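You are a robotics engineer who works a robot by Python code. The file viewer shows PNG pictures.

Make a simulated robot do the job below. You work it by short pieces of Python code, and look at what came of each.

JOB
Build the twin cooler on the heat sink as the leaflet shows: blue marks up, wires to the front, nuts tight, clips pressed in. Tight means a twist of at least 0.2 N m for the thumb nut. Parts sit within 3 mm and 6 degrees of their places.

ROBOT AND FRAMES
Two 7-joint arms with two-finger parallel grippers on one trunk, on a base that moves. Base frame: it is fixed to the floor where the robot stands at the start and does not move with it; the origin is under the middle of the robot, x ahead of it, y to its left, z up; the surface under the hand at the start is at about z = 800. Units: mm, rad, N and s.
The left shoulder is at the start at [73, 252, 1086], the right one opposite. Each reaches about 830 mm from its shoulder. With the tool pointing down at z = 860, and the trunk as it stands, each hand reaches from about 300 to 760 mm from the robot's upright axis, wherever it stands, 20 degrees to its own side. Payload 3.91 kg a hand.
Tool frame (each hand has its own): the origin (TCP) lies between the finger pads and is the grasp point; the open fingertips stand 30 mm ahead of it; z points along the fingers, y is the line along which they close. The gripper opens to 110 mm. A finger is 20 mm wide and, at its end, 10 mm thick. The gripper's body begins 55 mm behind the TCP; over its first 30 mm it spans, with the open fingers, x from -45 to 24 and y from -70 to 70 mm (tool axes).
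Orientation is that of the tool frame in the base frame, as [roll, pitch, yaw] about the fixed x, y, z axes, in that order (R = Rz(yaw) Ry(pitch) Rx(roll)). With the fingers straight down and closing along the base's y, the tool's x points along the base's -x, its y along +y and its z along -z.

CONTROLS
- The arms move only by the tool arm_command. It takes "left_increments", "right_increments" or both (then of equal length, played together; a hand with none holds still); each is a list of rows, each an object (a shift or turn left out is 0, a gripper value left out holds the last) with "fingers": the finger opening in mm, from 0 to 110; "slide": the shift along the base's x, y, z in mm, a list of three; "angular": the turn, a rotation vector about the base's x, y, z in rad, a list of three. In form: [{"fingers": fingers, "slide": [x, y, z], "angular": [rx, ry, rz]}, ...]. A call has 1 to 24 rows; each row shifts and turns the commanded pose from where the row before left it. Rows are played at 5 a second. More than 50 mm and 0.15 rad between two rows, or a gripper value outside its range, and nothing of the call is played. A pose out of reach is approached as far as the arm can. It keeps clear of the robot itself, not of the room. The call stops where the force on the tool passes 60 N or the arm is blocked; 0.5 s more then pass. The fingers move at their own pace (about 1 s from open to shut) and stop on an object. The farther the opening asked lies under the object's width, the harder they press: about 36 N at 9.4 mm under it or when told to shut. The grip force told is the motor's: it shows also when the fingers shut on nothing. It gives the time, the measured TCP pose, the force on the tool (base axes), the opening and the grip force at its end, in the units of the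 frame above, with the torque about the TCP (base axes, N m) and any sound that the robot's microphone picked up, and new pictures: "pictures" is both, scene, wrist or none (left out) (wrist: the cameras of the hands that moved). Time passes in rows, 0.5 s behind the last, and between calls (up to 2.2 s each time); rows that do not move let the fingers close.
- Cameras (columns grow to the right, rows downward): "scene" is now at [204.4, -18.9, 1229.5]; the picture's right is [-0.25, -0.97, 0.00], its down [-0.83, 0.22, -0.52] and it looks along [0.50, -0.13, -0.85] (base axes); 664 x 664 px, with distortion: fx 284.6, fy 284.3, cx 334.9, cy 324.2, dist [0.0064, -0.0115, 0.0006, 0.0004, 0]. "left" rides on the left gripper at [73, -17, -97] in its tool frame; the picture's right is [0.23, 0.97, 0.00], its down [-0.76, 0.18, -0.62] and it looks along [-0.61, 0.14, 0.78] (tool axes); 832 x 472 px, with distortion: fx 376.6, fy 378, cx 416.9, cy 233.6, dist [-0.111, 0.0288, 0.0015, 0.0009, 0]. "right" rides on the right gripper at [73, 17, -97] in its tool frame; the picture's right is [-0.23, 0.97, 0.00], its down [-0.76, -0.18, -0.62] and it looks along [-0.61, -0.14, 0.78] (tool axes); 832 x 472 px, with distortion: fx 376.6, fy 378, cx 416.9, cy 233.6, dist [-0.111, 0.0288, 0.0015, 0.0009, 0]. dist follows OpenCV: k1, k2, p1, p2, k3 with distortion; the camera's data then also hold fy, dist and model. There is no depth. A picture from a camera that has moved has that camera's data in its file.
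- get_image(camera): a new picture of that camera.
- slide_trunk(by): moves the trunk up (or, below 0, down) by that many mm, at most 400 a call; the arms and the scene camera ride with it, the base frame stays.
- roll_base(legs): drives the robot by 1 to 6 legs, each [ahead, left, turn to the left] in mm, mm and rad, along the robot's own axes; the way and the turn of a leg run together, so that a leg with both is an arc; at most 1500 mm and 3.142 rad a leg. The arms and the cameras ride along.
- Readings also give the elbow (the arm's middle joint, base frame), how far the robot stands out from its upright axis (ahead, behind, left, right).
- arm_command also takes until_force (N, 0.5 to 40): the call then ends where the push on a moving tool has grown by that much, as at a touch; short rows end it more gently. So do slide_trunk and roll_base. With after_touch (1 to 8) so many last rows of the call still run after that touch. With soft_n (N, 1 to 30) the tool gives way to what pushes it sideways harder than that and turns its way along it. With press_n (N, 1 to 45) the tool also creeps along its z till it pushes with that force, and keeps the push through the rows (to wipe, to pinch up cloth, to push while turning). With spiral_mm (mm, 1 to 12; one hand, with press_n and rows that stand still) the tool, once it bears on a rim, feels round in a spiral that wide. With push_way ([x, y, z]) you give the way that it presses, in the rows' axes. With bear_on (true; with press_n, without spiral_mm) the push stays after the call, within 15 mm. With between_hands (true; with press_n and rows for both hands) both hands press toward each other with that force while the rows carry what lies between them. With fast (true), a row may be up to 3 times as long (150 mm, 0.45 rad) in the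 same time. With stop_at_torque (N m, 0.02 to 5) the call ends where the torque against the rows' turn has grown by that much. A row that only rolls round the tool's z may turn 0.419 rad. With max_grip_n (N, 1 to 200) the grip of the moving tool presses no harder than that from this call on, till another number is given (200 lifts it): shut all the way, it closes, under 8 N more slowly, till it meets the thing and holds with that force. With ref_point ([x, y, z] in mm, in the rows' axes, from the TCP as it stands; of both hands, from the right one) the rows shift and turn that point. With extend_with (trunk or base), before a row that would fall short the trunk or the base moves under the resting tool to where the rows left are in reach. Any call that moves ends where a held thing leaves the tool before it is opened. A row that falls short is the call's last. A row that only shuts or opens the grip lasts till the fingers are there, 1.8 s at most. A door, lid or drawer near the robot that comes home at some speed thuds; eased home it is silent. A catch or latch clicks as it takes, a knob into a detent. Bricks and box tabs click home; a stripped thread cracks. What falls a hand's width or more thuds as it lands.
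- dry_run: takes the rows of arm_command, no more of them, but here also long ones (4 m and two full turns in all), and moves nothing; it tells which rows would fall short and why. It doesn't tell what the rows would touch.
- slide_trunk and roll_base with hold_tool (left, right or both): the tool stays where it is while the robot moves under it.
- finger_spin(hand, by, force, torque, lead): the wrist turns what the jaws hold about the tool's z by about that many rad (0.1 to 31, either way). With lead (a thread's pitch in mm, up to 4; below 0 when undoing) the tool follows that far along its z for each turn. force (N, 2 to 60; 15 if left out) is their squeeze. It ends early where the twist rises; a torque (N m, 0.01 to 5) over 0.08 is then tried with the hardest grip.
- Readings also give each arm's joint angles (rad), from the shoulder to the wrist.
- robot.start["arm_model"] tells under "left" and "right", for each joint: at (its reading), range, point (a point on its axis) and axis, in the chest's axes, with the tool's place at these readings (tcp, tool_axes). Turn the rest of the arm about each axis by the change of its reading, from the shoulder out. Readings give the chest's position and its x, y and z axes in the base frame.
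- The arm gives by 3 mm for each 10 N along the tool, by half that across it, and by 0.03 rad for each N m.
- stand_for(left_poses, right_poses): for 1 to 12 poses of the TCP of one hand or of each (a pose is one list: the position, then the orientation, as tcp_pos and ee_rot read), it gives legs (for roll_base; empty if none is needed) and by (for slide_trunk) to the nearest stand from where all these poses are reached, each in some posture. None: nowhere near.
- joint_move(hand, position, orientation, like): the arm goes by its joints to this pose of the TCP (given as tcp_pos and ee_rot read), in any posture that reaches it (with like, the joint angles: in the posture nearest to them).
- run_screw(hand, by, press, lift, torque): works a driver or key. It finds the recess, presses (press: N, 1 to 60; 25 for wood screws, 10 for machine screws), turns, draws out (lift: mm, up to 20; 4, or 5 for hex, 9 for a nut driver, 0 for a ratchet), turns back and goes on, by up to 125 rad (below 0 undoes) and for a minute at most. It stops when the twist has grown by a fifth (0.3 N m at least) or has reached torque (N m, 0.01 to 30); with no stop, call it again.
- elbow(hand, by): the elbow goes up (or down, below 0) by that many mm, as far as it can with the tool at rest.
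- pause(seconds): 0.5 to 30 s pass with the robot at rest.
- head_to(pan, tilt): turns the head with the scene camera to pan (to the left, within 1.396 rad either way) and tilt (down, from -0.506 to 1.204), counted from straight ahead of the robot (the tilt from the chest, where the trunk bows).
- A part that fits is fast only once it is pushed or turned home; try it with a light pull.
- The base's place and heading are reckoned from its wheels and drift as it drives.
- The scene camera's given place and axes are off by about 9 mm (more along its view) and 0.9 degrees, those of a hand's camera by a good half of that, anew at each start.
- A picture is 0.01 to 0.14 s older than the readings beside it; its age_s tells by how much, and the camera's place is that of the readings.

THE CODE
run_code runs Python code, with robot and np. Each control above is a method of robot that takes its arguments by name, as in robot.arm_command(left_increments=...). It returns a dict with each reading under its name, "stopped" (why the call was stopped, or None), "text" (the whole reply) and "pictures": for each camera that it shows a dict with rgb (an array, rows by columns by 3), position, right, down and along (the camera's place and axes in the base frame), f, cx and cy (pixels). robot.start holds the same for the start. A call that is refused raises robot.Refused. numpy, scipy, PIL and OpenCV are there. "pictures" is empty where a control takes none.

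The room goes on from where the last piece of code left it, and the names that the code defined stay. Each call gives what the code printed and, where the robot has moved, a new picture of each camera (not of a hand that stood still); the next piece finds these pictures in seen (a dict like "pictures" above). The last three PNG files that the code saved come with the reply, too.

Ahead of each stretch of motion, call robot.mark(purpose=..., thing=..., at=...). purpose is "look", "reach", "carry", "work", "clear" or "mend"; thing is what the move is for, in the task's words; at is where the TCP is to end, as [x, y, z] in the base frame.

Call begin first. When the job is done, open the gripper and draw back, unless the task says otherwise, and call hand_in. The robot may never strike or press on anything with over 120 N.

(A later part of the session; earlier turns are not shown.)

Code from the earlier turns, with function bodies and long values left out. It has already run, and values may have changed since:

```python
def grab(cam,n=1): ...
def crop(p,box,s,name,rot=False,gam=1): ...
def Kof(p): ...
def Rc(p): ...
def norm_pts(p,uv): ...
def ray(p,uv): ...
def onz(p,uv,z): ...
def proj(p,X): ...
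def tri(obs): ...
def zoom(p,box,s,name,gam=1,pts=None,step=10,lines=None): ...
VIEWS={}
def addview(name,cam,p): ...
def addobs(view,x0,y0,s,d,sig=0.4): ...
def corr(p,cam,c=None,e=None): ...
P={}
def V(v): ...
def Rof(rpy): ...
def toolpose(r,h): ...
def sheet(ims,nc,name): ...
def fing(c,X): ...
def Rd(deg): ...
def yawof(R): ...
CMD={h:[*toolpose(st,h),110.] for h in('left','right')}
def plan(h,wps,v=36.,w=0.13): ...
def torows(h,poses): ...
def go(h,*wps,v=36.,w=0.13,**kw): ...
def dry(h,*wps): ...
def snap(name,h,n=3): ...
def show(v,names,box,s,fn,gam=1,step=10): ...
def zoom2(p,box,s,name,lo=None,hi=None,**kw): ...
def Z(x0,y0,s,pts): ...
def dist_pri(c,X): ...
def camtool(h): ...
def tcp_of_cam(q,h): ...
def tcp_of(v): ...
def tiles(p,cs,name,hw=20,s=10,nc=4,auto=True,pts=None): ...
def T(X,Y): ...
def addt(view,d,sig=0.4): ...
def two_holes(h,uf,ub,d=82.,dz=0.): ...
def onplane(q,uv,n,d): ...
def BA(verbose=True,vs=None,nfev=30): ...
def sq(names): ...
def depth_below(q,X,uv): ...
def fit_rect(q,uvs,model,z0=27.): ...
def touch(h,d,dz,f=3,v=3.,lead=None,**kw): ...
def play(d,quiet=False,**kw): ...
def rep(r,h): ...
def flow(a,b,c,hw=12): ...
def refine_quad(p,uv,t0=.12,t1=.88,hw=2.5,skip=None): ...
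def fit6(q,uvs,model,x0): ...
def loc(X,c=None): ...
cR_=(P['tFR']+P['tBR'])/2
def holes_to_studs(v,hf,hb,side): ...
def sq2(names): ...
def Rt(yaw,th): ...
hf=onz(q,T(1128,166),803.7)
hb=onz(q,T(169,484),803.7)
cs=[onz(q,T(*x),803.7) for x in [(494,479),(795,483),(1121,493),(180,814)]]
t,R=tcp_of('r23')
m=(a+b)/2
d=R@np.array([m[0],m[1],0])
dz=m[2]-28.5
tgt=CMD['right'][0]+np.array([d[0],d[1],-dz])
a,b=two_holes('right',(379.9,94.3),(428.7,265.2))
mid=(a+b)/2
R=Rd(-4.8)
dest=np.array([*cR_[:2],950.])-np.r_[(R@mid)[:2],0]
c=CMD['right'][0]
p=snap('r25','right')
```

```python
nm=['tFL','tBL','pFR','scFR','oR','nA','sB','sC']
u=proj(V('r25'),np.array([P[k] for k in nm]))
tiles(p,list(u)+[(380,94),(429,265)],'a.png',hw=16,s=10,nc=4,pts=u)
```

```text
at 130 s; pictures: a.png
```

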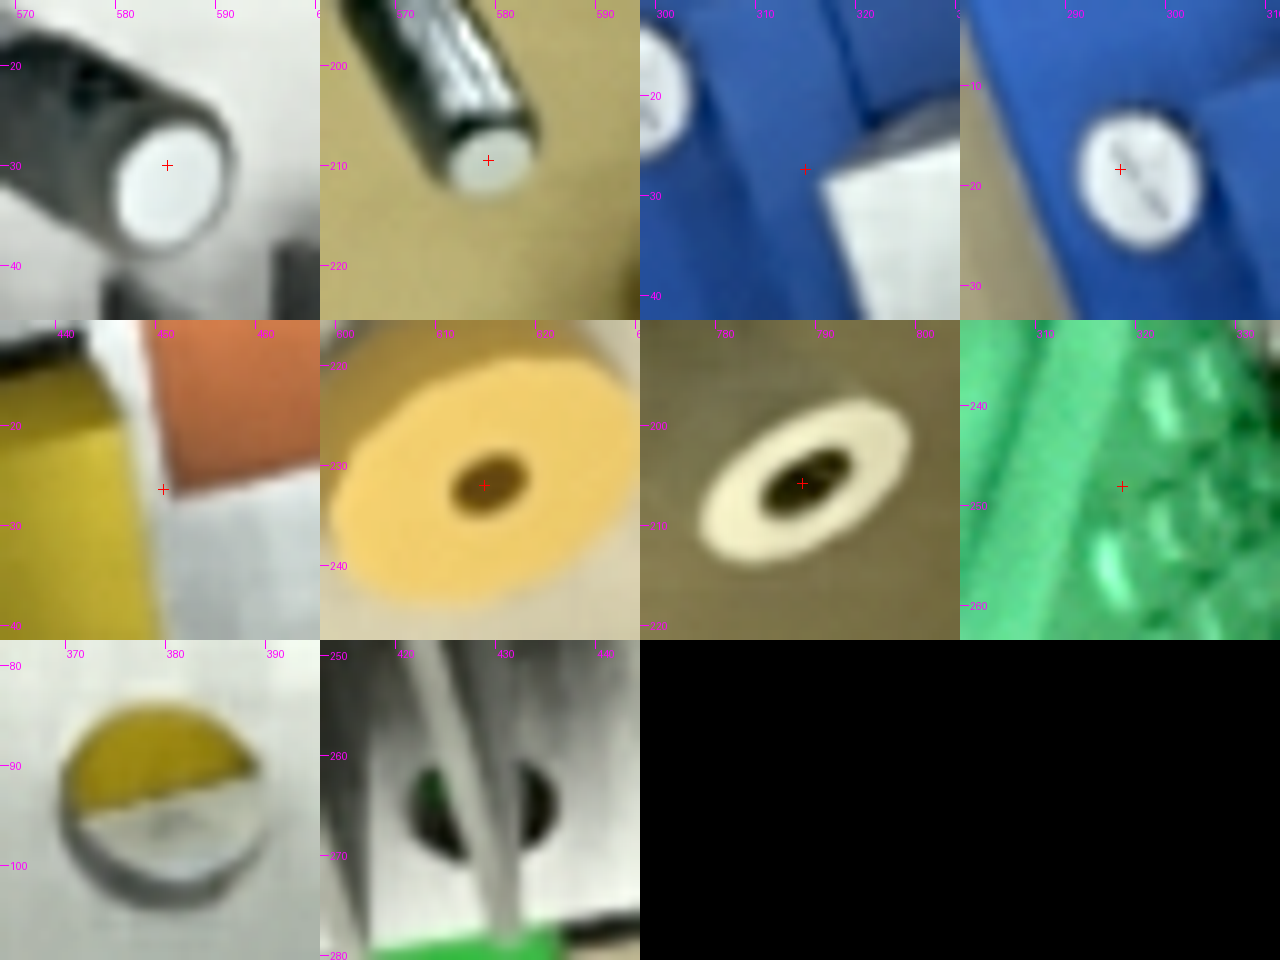

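```python
addt('r25',{'tFL':(168,185),'tBL':(489,164),'pFR':(821,180),'scFR':(1139,180),'oR':(173,499),'nA':(489,486),'sB':(805,482)})
BA(['tFR','tBR','tFL','tBL'])
d,dy=holes_to_studs('r25',T(164,806),T(483,812),'R'); print(d,dy)
```

```text
cost 214.7 rms 0.32 big: [('l0', 'sC', array([-0.6, -1.2])), ('l12', 'tFL', array([0.6, 1.3])), ('l12', 'pFL', array([1.2, 0.4])), ('r4', 'sC', array([1.3, 0.5])), ('r8', 'B1b', array([1.4, 0. ])), ('r8', 'B1c', array([-1.3,  0.8])), ('r10', 'sB', array([0.2, 1.8])), ('r10', 'mBR', array([-1.5,  0.1]))] GP [ 0.82  9.8  29.53] [0.14 0.08 0.53] fing rms 0.54
left mount [ 71.06 -11.81 -97.44] [ 0.3  -0.3   0.23] sd [0.15 0.32 0.34]
right mount [ 81.46  21.3  -99.14] [-0.49  0.42 -0.15] sd [0.17 0.35 0.39]
tFR [373.75 -83.02 899.75] [0.25 0.2  0.42]
tBR [455.42 -89.87 899.71] [0.27 0.2  0.43]
tFL [379.98  -7.38 899.7 ] [0.26 0.2  0.42]
tBL [461.76 -14.19 899.7 ] [0.27 0.19 0.42]
tcp [416.24 -86.78 947.84] -4.9227210251155 [ 0.22 -0.24] cmd [415.73 -86.52 950.  ] holes [42.56  0.24 27.59] [-39.44   0.19  27.59]
front [ -0.21  -0.01 -20.32] back [ -0.24   0.22 -20.7 ]
[ -0.23   0.11 -20.51] 0.1625393303787415
at 130 s; pictures: none, as the robot has not moved
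```

```python
r=touch('right',d[:2],59.5,f=7,v=10,lead=7)
p=snap('r26','right')
```

```text
[132.1] right pos [414.3 -85.  918.1] cmd-err [-1.2   1.41 27.6 ] yaw -4.79 tilt [ 0.33 -0.18] F [-0.4, 0.1, -1.4] T [0.0, -0.02, 0.01] w 55.3 gf 35.5
    ["right joints allow a turn about the tool's z of: [1.396, -4.538]", "stopped in row 5 (right hand): the force on the tool changed by as much as was asked; the commanded pose now lies on the row's line, as far along as the tool got"]
r26 mount [ 73.1   15.46 -95.58] [-0.01  0.12  0.1 ]
at 132 s; pictures: scene, right
```

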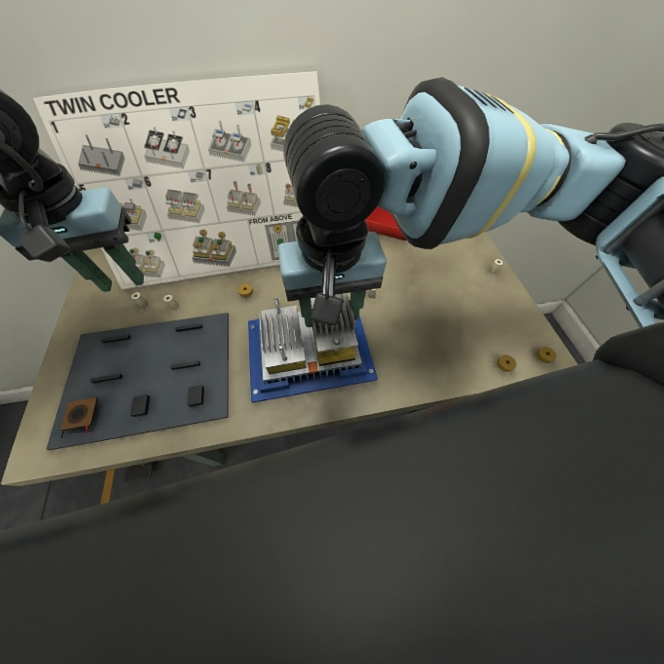

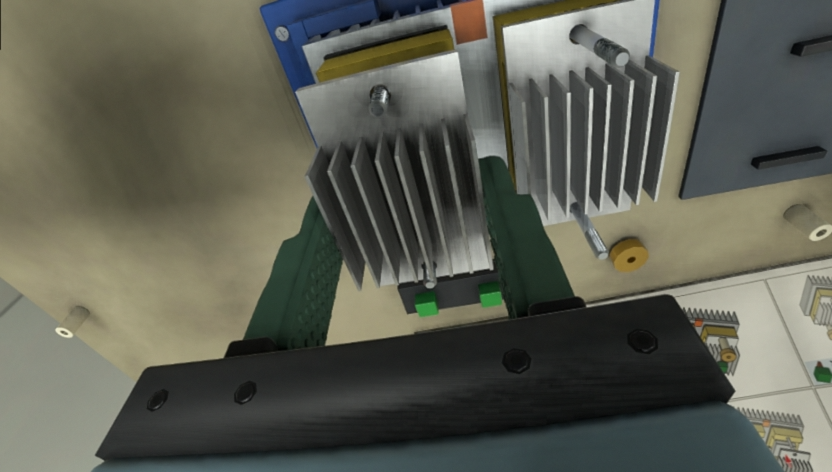

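```python
r=touch('right',[0,0],29.5,f=7,v=10,lead=7)
p=snap('r27','right'); print(tcp_of('r27')[0])
```

```text
[134.0] right pos [416.2 -87.1 893. ] cmd-err [ 0.7  -0.69  4.4 ] yaw -4.45 tilt [ 0.05 -0.04] F [0.6, 0.7, 0.5] T [0.03, 0.01, -0.01] w 55.3 gf 35.8
    ["right joints allow a turn about the tool's z of: [1.396, -4.538]", "stopped in row 4 (right hand): the force on the tool changed by as much as was asked; the commanded pose now lies on the row's line, as far along as the tool got"]
r27 mount [ 75.47  15.93 -96.48] [0.04 0.19 0.11]
[413.77 -88.2  891.95]
at 134 s; pictures: scene, right
```

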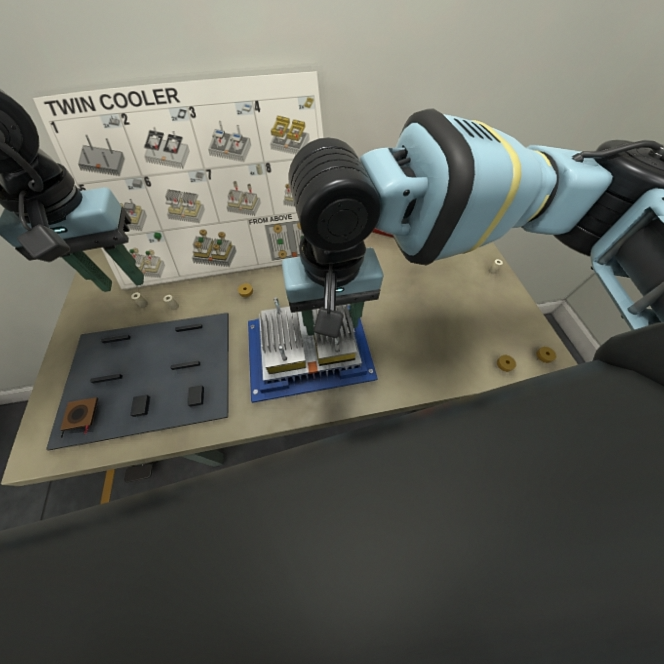

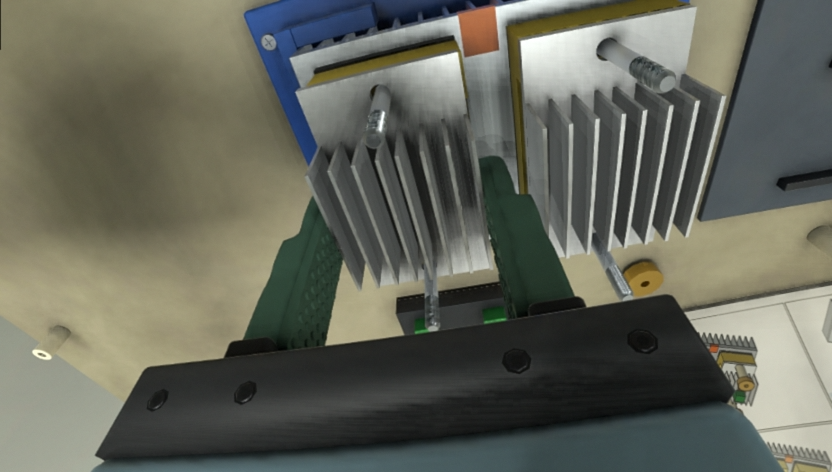

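```python
print({k:P[k] for k in ['scBR','scBL','pBR','sC','sA','sB']})
robot.mark(purpose='clear',thing='second finned plate',at=[415,-87,945])
r=go('right',(None,None,62))
c=CMD['right'][0].copy()
r=go('right',([c[0],c[1],945],),v=25,quiet=True)
p=snap('r28','right')
robot.mark(purpose='reach',thing='first spacer',at=[501,-190.5,839])
r=go('right',([460,-150,948],Rd(-4.8),36),([498,-188,905],),([501,-190.5,875],),v=34)
p=snap('r29','right')
show('r28',['tFR','tBR','tFL','tBL','oR','oL','pFL','pFR','pBL','pBR','scFL','scFR','scBL','scBR'],(200,0,732,400),2.4,'a.png',step=20)
show('r29',['sC','tBR','pBR','scBR','cL','cR'],(200,0,832,400),2,'b.png',step=20)
```

```text
{'scBR': array([ 470.29, -145.33,  807.01]), 'scBL': array([484.92,  38.44, 807.05]), 'pBR': array([ 466.95, -127.52,  835.55]), 'sC': array([ 500.78, -190.67,  825.4 ]), 'sA': array([592.29, 228.46, 825.42]), 'sB': array([571.67, 172.93, 825.44])}
[134.6] right pos [416.2 -87.1 892.9] cmd-err [ 0.7  -0.69 -0.1 ] yaw -4.45 tilt [ 0.05 -0.04] F [-0.9, -0.1, 0.9] T [0.0, 0.03, 0.03] w 62.6 gf 0.0
    ["right joints allow a turn about the tool's z of: [1.396, -4.538]"]
r28 mount [ 72.34  17.09 -96.34] [-0.01  0.03  0.11]
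[137.7] right pos [ 500.7 -191.2  874. ] cmd-err [-0.3 -0.7 -1. ] yaw -4.45 tilt [-0.06 -0.03] F [0.3, -0.3, 0.0] T [-0.01, 0.04, -0.03] w 36.3 gf 0.1
    ["right joints allow a turn about the tool's z of: [1.745, -4.189]"]
r29 mount [ 72.8   16.46 -96.54] [-0.04  0.12 -0.05]
at 138 s; pictures: scene, right, a.png, b.png
```

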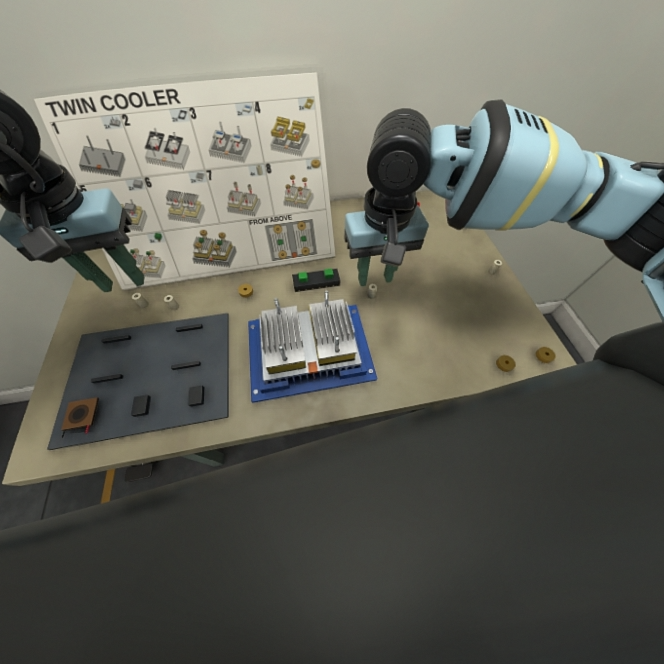

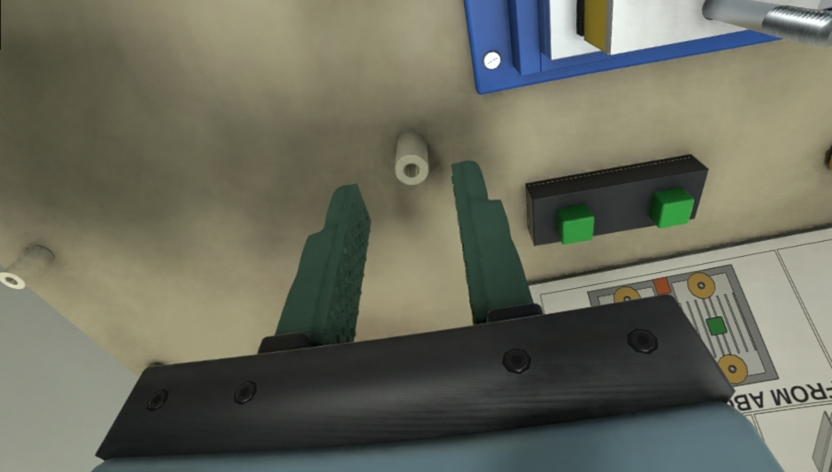

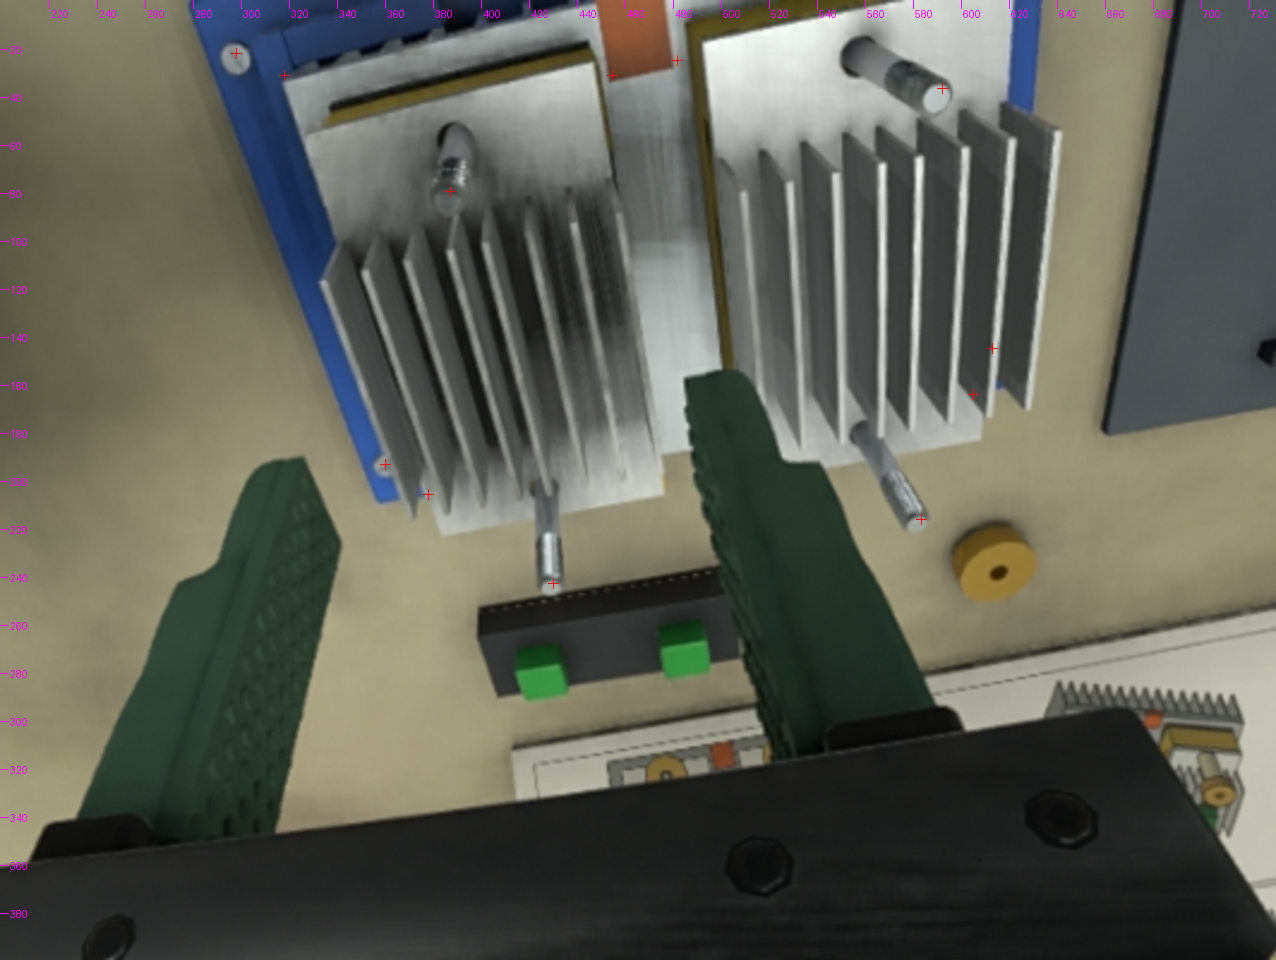

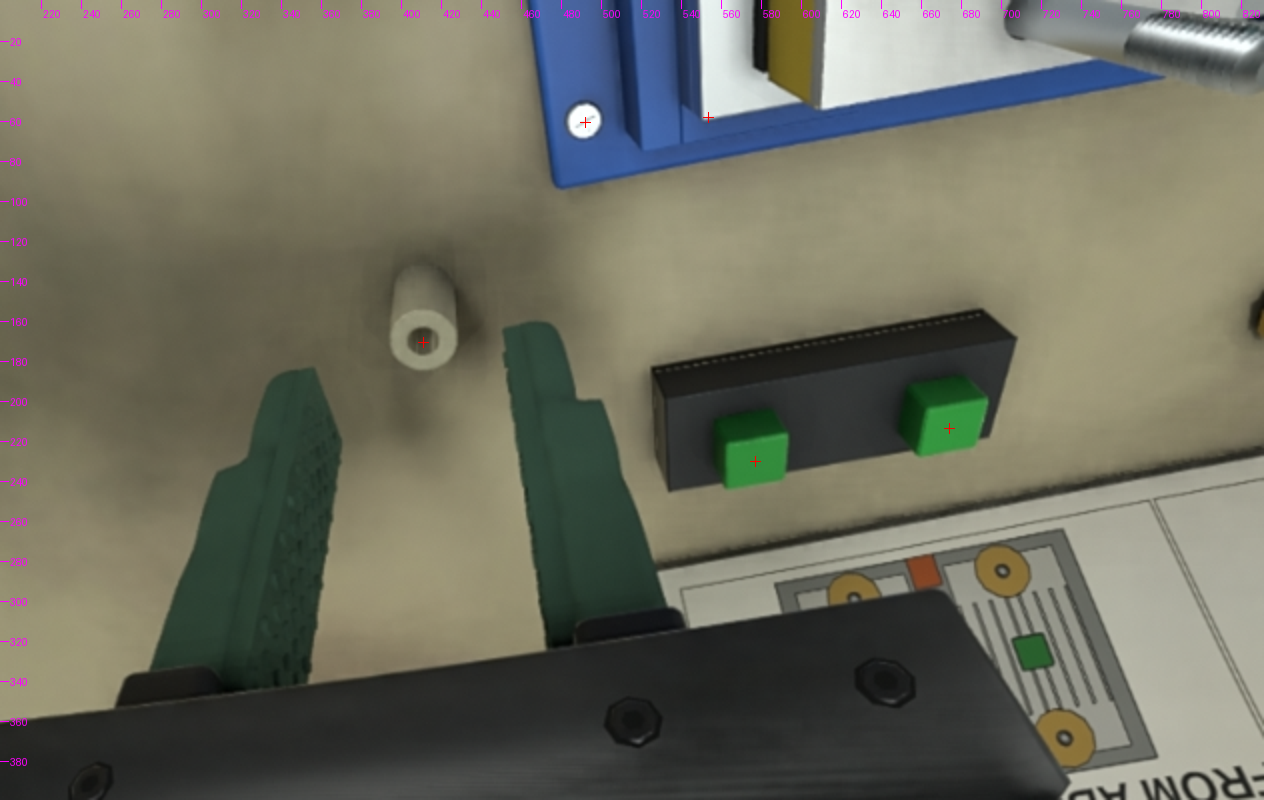

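```python
def lm(v,nm,fn,extra=[],hw=16,s=10):
    u=proj(V(v),np.array([P[k] for k in nm])); return tiles(VIEWS[v][1],list(u)+extra,fn,hw=hw,s=s,nc=4,pts=u)
def TT(b,X,Y,hw=16,s=10,nc=4):
    k=int(Y//(2*hw*s))*nc+int(X//(2*hw*s)); return np.array([b[k][0]+(X%(2*hw*s))/s-.5,b[k][1]+(Y%(2*hw*s))/s-.5])
b28=lm('r28',['tFR','tBR','tFL','tBL','pFR','scFR','oR','nA'],'a.png')
b29=lm('r29',['sC','scBR','pBR','cL','cR','sD'],'b.png',hw=20,s=8)
print(T(100,100),TT(b29,100,100,20,8))
```

```text
(403.0, 163.0) [403. 163.]
at 138 s; pictures: a.png, b.png
```

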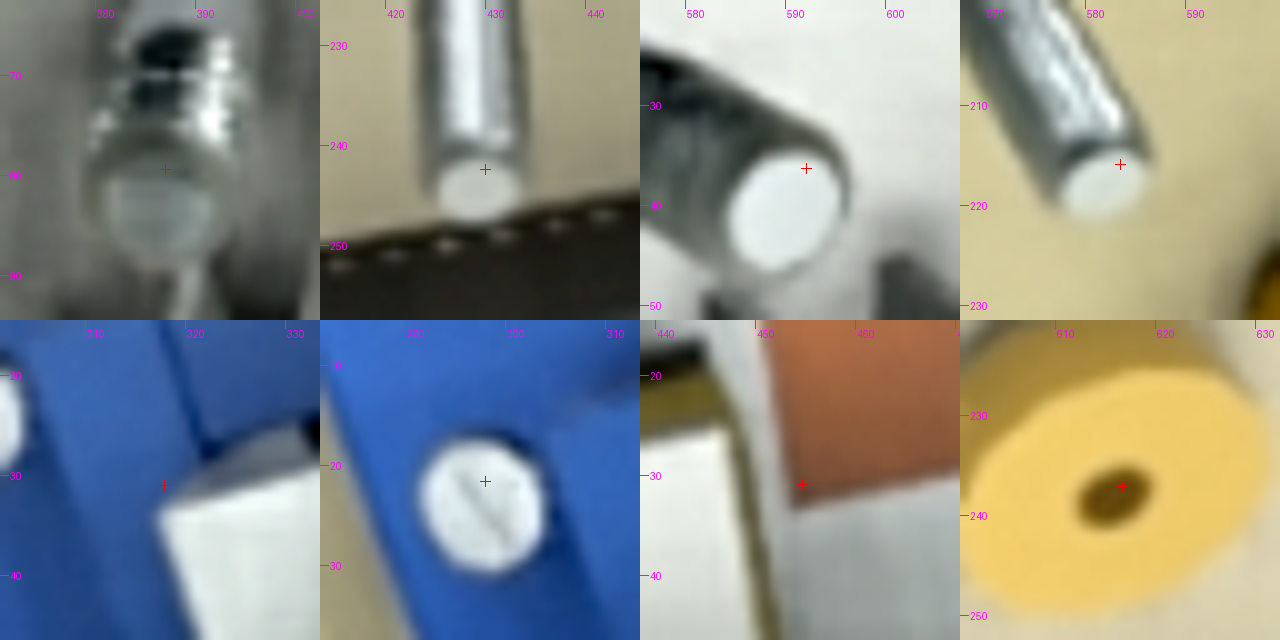

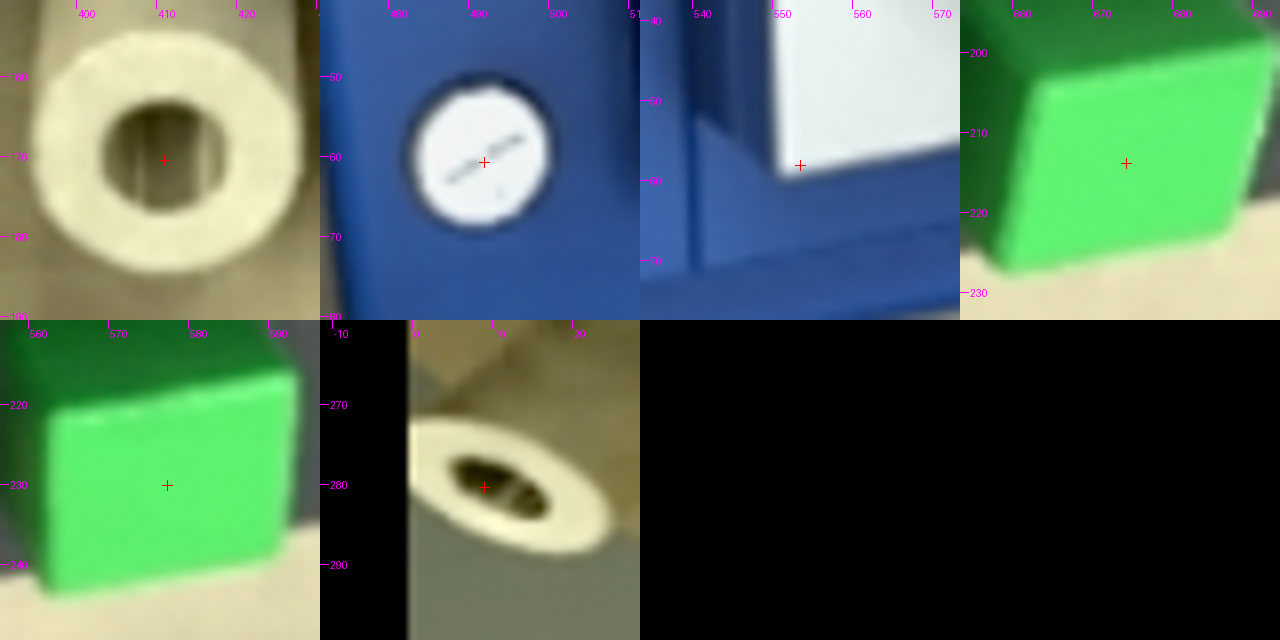

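```python
def addb(v,b,d,hw=16,s=10,sig=.4): addobs(v,.5,.5,1,{k:TT(b,*x,hw,s) for k,x in d.items()},sig)
addb('r28',b28,{'tFR':(157,210),'tBR':(478,190),'tFL':(786,210),'tBL':(1103,184),'pFR':(160,514),'scFR':(483,504),'oR':(791,510),'nA':(1114,497)})
addb('r29',b29,{'sC':(166,156),'scBR':(482,156),'pBR':(780,179),'cL':(1134,160),'cR':(169,487),'sD':(498,488)},20,8)
BA(['tFR','tBR','tFL','tBL','sC','cL','cR'])
t,R=tcp_of('r29'); print(t,yawof(R),np.degrees(R[:2,2]))
q=V('r29')
print('spacer OD',np.linalg.norm(onz(q,TT(b29,32,152,20,8),825.4)-onz(q,TT(b29,303,148,20,8),825.4)),'ID',np.linalg.norm(onz(q,TT(b29,103,157,20,8),825.4)-onz(q,TT(b29,229,155,20,8),825.4)))
print('clip', [onz(q,TT(b29,*x,20,8),P['cR'][2]) for x in [(48,411),(300,370),(285,558),(46,599)]])
print('clip', [onz(q,TT(b29,*x,20,8),P['cL'][2]) for x in [(1037,80),(1279,38),(1230,235),(997,275)]])
off=CMD['right'][0]-t; print(off)
```

```text
cost 223.3 rms 0.32 big: [('l0', 'sC', array([-0.6, -1.3])), ('l1', 'cR', array([-1.2, -0.4])), ('l12', 'tFL', array([0.7, 1.3])), ('l12', 'pFL', array([1.2, 0.4])), ('r4', 'sC', array([1.4, 0.4])), ('r8', 'B1b', array([1.4, 0. ])), ('r8', 'B1c', array([-1.3,  0.9])), ('r10', 'sB', array([0.2, 1.9])), ('r10', 'mBR', array([-1.5,  0.1])), ('r16', 'nB', array([-1.2,  0.8]))] GP [ 0.84  9.8  29.44] [0.14 0.08 0.53] fing rms 0.54
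left mount [ 71.1  -11.78 -97.56] [ 0.29 -0.32  0.22] sd [0.15 0.32 0.34]
right mount [ 81.55  21.32 -99.3 ] [-0.5   0.42 -0.14] sd [0.16 0.35 0.38]
tFR [373.79 -83.09 899.83] [0.24 0.19 0.42]
tBR [455.47 -89.92 899.81] [0.26 0.19 0.42]
tFL [380.01  -7.42 899.78] [0.25 0.2  0.42]
tBL [461.8  -14.24 899.79] [0.26 0.19 0.42]
sC [ 500.69 -190.58  825.59] [0.28 0.23 0.46]
cL [560.94 -70.7  827.35] [0.39 0.3  0.52]
cR [ 556.91 -120.19  827.32] [0.38 0.29 0.52]
[ 500.96 -191.51  873.67] -4.45389348148008 [-0.18  0.01]
spacer OD 15.094928952276625 ID 7.026951277761831
clip [array([ 548.48, -127.41,  827.32]), array([ 549.96, -111.86,  827.32]), array([ 565.36, -112.96,  827.32]), array([ 564.12, -128.47,  827.32])]
clip [array([552.56, -77.6 , 827.35]), array([553.79, -62.49, 827.35]), array([569.39, -63.35, 827.35]), array([568.12, -78.63, 827.35])]
[0.04 1.01 1.33]
at 138 s; pictures: none, as the robot has not moved
```

```python
tgt=np.array([*P['sC'][:2],839.3])+off
r=go('right',(tgt,None,28),v=18)
r=go('right',(None,None,4))
p=snap('r30','right')
t,R=tcp_of('r30'); print(t)
zoom(p,(340,130,500,290),6,'a.png',step=10,pts=proj(camtool('right'),np.array([[0,0,13.7],[0,0,38.7]])))
```

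```text
[138.6] right pos [ 500.  -190.2  839.1] cmd-err [-0.73 -0.63 -1.53] yaw -4.45 tilt [-0.06 -0.03] F [0.0, 0.1, -0.2] T [0.01, 0.02, 0.0] w 28.2 gf 0.0
    ["right joints allow a turn about the tool's z of: [1.745, -4.189]"]
[139.4] right pos [ 499.9 -190.2  839.3] cmd-err [-0.83 -0.63 -1.33] yaw -4.45 tilt [-0.06 -0.03] F [0.1, -0.4, -0.2] T [0.0, 0.02, 0.0] w 13.6 gf 31.9
    ["right joints allow a turn about the tool's z of: [1.745, -4.189]"]
r30 mount [ 72.48  16.28 -96.64] [-0.03  0.1   0.07]
[ 500.67 -191.03  838.5 ]
at 139 s; pictures: scene, right, a.png
```

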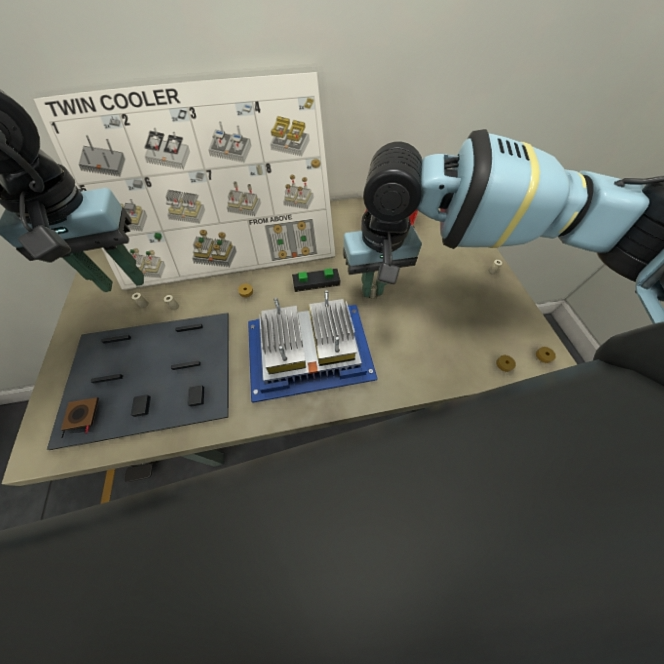

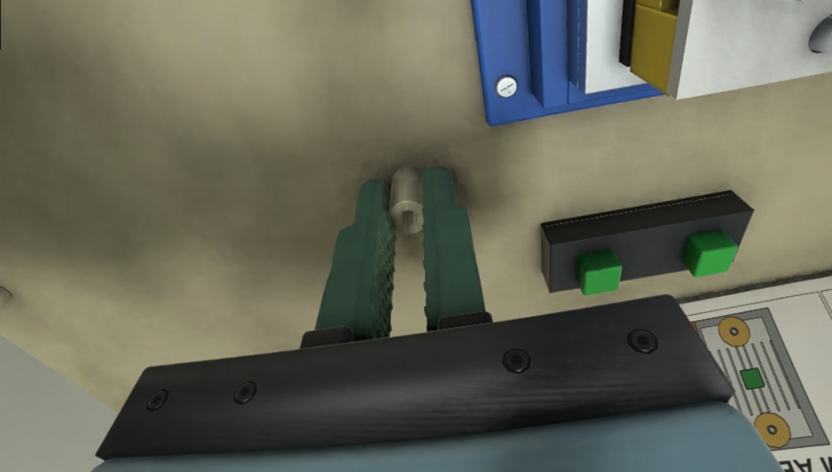

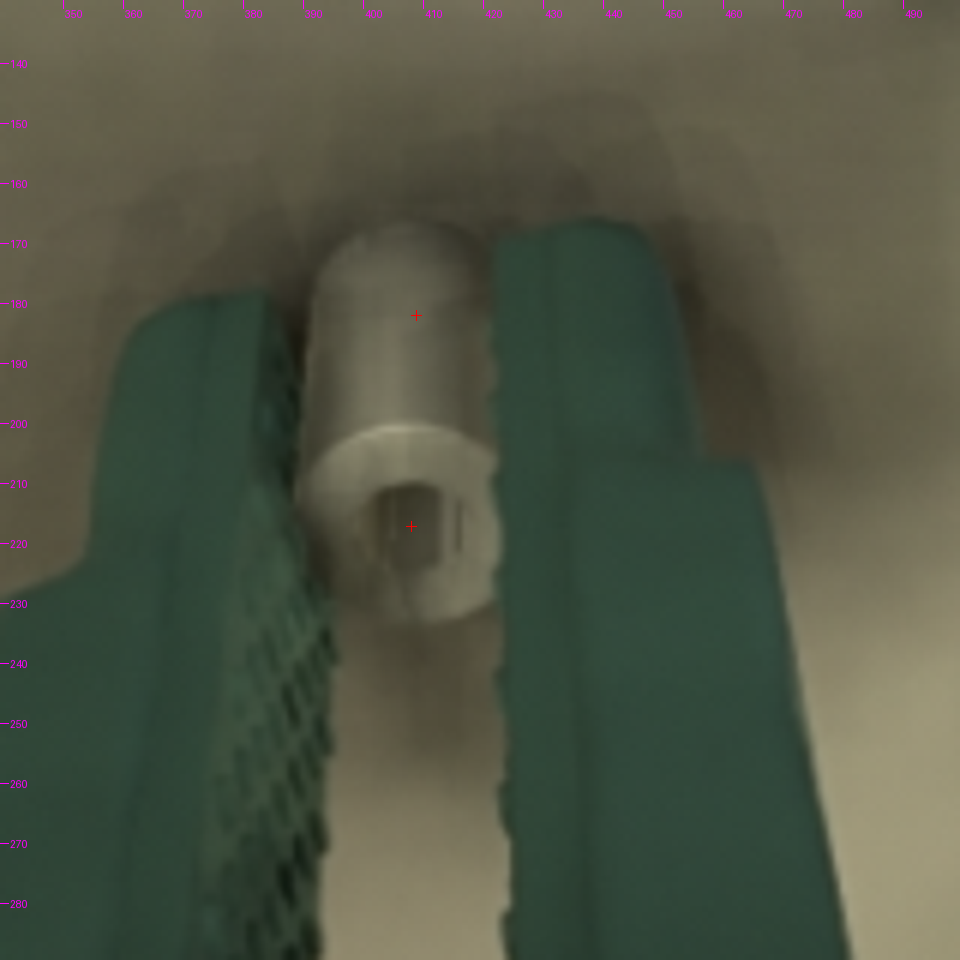

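```python
st=P['tBR']
robot.mark(purpose='carry',thing='first spacer',at=[float(st[0]),float(st[1]),902])
c=CMD['right'][0]
r=go('right',([c[0],c[1],870],),([485,-160,945],),([462,-105,956],),([st[0],st[1]+.5,950],),v=30)
p=snap('r31','right')
b=lm('r31',['tBR','tFR','tFL','tBL','nA','cL','cR','scBR'],'a.png')
zoom(p,(340,130,500,290),6,'b.png',step=10,pts=proj(camtool('right'),np.array([[0,0,13.7],[0,0,38.7]])))
```

```text
[141.4] right pos [455.4 -91.4 948.4] cmd-err [-0.07 -1.98 -1.6 ] yaw -4.45 tilt [-0.06 -0.09] F [0.2, 0.1, 0.8] T [0.03, -0.01, 0.04] w 13.6 gf 32.3
    ["right joints allow a turn about the tool's z of: [1.396, -4.363]"]
r31 mount [ 72.86  15.95 -97.15] [-0.05 -0.    0.01]
at 141 s; pictures: scene, right, a.png, b.png
```

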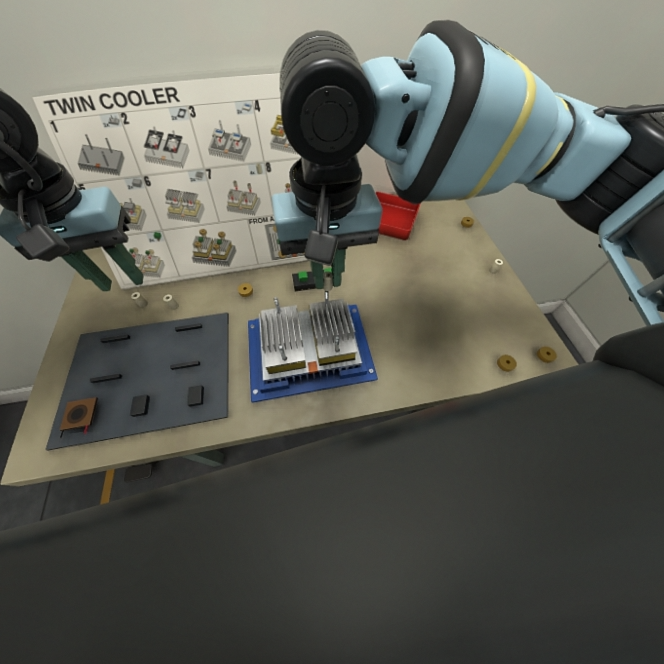

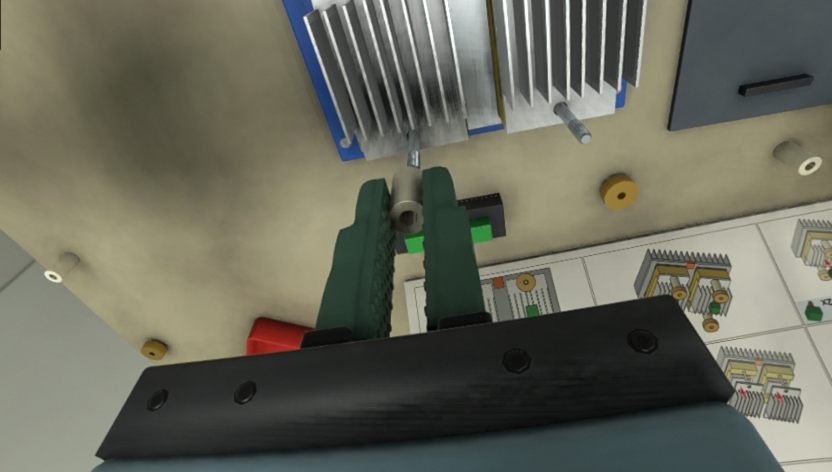

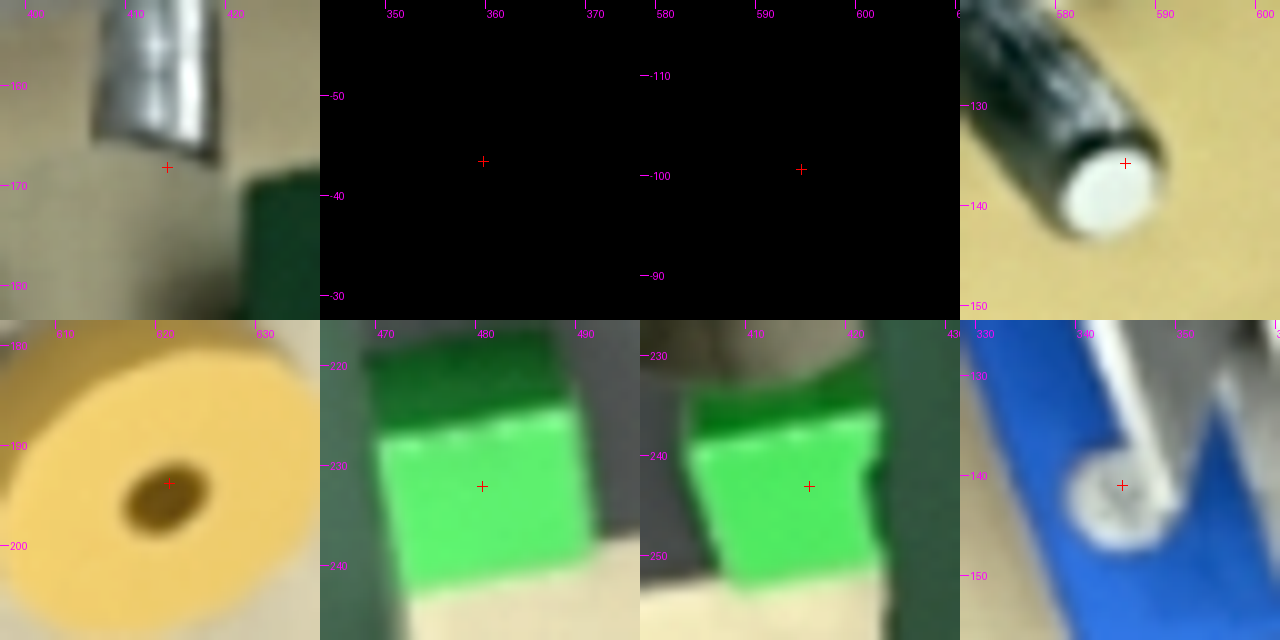

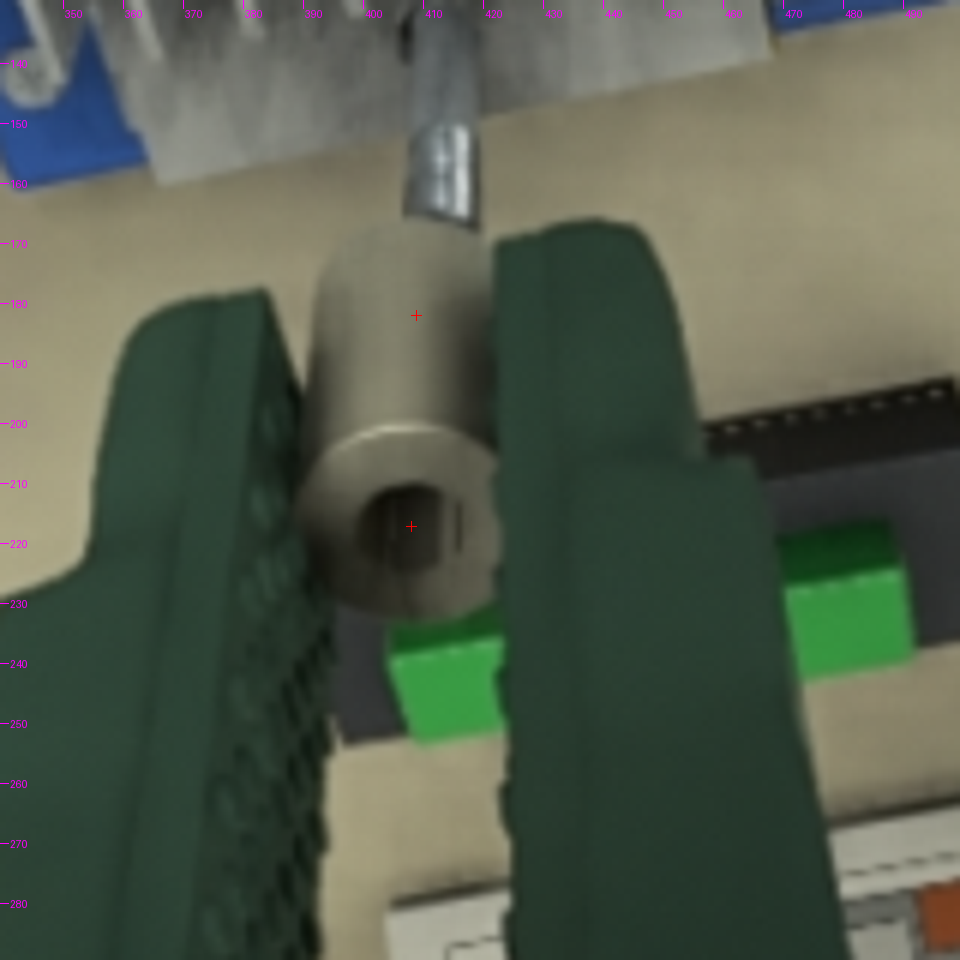

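```python
addb('r31',b,{'tBL':(1110,191),'nA':(165,499),'cL':(487,502),'scBR':(1122,498)})
b2=lm('r31',['sB','sD','nB','mBR'],'a.png')
```

```text
at 141 s; pictures: a.png
```

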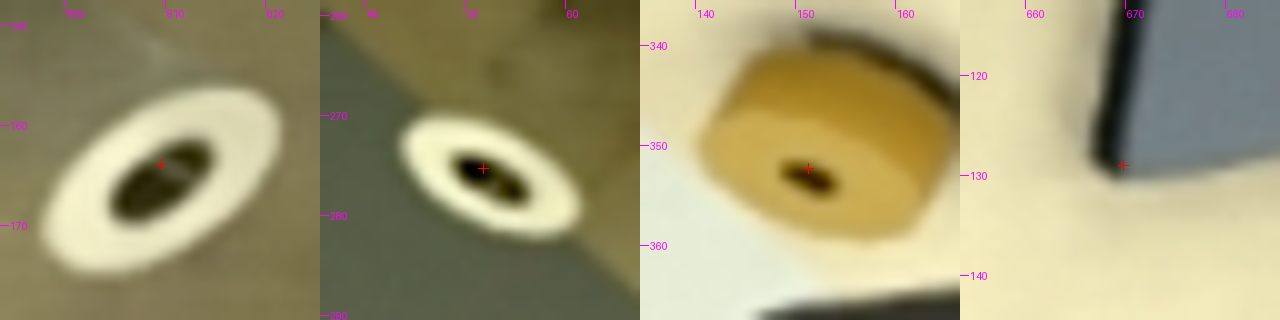

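```python
addb('r31',b2,{'sB':(161,181),'sD':(490,179),'nB':(809,179),'mBR':(1119,180)})
BA(['tBR'])
def onstud(v,st,uv,ztop,L):
    h=VIEWS[v][0]; t,R=tcp_of(v); a=onz(camtool(h),uv,ztop); bot=t+R@(a+[0,0,L])
    print('tcp',t,'yaw %.2f'%yawof(R),'tilt',np.degrees(R[:2,2]),'cmd',CMD[h][0],'top in tool',a,'d',P[st]-bot); return P[st]-bot
d=onstud('r31','tBR',(407.7,217.2),13.5,25)
print(proj(V('r31'),np.array([P['tBR']-[0,0,5]])),'seen stud centre u at v=163: 413.1')
```

```text
cost 227.4 rms 0.32 big: [('l0', 'sC', array([-0.6, -1.3])), ('l1', 'cR', array([-1.3, -0.4])), ('l12', 'tFL', array([0.7, 1.3])), ('r4', 'sC', array([1.4, 0.4])), ('r8', 'B1b', array([1.3, 0. ])), ('r8', 'B1c', array([-1.3,  0.9])), ('r10', 'sB', array([0.3, 1.9])), ('r10', 'mBR', array([-1.5,  0. ])), ('r16', 'nB', array([-1.3,  0.8]))] GP [ 0.85  9.8  29.5 ] [0.14 0.08 0.53] fing rms 0.54
left mount [ 71.11 -11.81 -97.54] [ 0.29 -0.31  0.22] sd [0.15 0.32 0.34]
right mount [ 81.56  21.33 -99.3 ] [-0.49  0.42 -0.15] sd [0.16 0.34 0.38]
tBR [455.47 -89.96 899.78] [0.26 0.19 0.42]
tcp [455.18 -91.78 947.86] yaw -4.49 tilt [-0.11 -0.08] cmd [455.47 -89.42 950.  ] top in tool [ 0.22 -0.1  13.5 ] d [ 0.59  1.96 -9.58]
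[[413.52 165.23]] seen stud centre u at v=163: 413.1
at 141 s; pictures: none, as the robot has not moved
```

```python
r=touch('right',[d[0],d[1]-.1],49,f=6,v=10,lead=5)
p=snap('r32','right'); print(tcp_of('r32')[0])
zoom(p,(340,130,500,290),6,'b.png',step=10,pts=proj(camtool('right'),np.array([[0,0,13.7],[0,0,38.7]])))
```

```text
[143.3] right pos [455.1 -88.8 923.5] cmd-err [-0.95 -1.23 22.5 ] yaw -4.45 tilt [-0.06 -0.09] F [1.6, -2.5, 0.9] T [-0.09, 0.0, -0.04] w 13.6 gf 31.6
    ["right joints allow a turn about the tool's z of: [1.396, -4.363]", "stopped in row 4 (right hand): the force on the tool changed by as much as was asked; the commanded pose now lies on the row's line, as far along as the tool got"]
r32 mount [ 72.55  15.78 -97.25] [ 0.03  0.14 -0.01]
[455.71 -90.11 923.28]
at 143 s; pictures: scene, right, b.png
```

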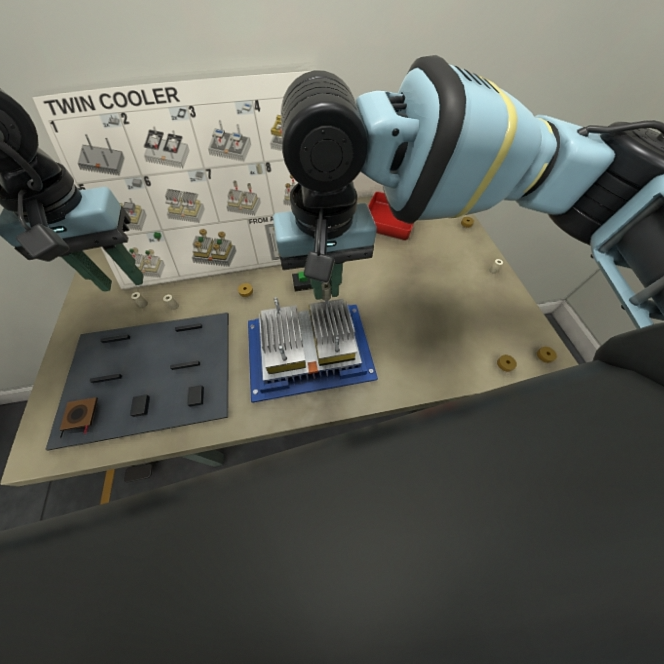

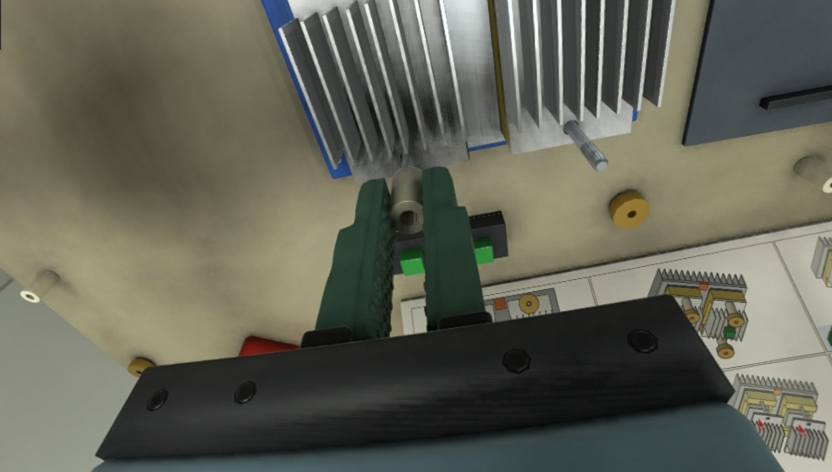

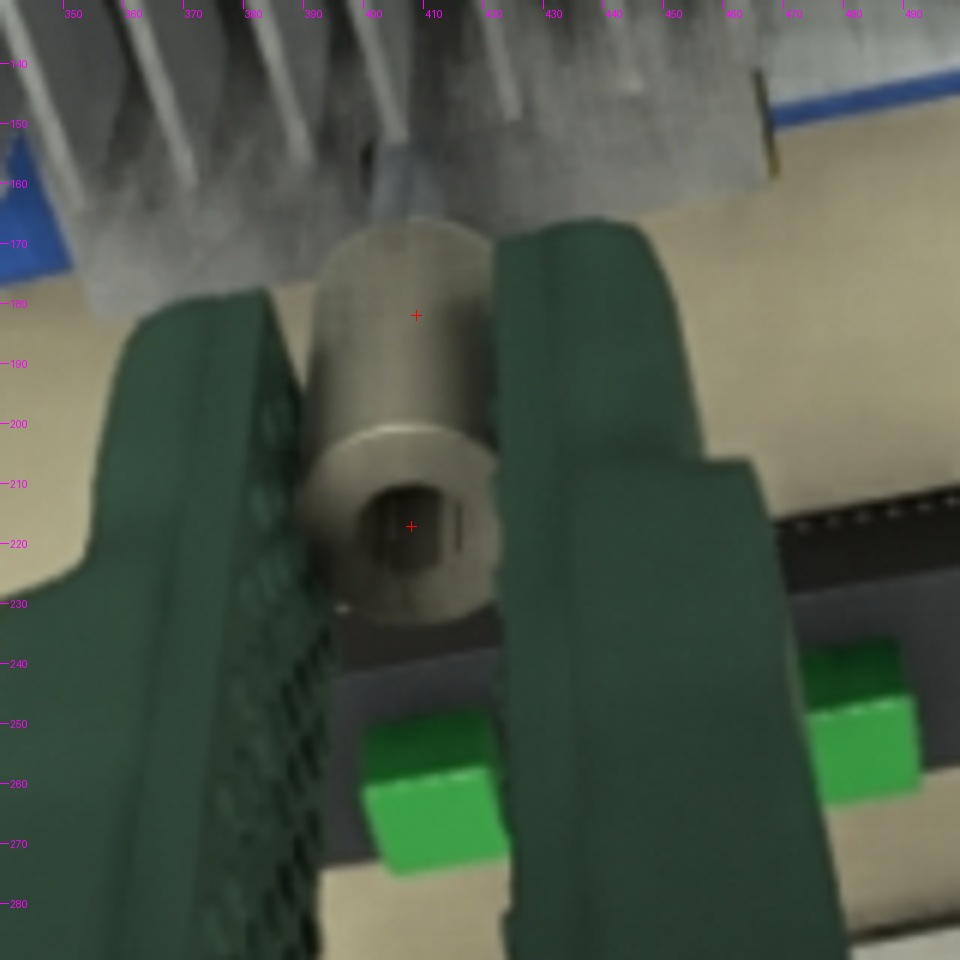

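```python
r=touch('right',[.2,-.4],25,f=8,v=10,lead=6)
p=snap('r33','right'); print(tcp_of('r33')[0])
zoom(p,(340,130,500,290),6,'b.png',step=10,pts=proj(camtool('right'),np.array([[0,0,13.7],[0,0,38.7]])))
```

```text
[144.3] right pos [455.  -88.8 923.3] cmd-err [-1.25 -0.83 24.8 ] yaw -4.45 tilt [-0.06 -0.03] F [0.2, 0.1, 0.2] T [0.0, 0.04, -0.03] w 13.6 gf 31.7
    ["right joints allow a turn about the tool's z of: [1.396, -4.363]", "stopped in row 2 (right hand): the force on the tool changed by as much as was asked; the commanded pose now lies on the row's line, as far along as the tool got"]
r33 mount [ 72.21  16.7  -97.84] [-0.06  0.03  0.04]
[456.2  -89.15 923.78]
at 144 s; pictures: scene, b.png
```

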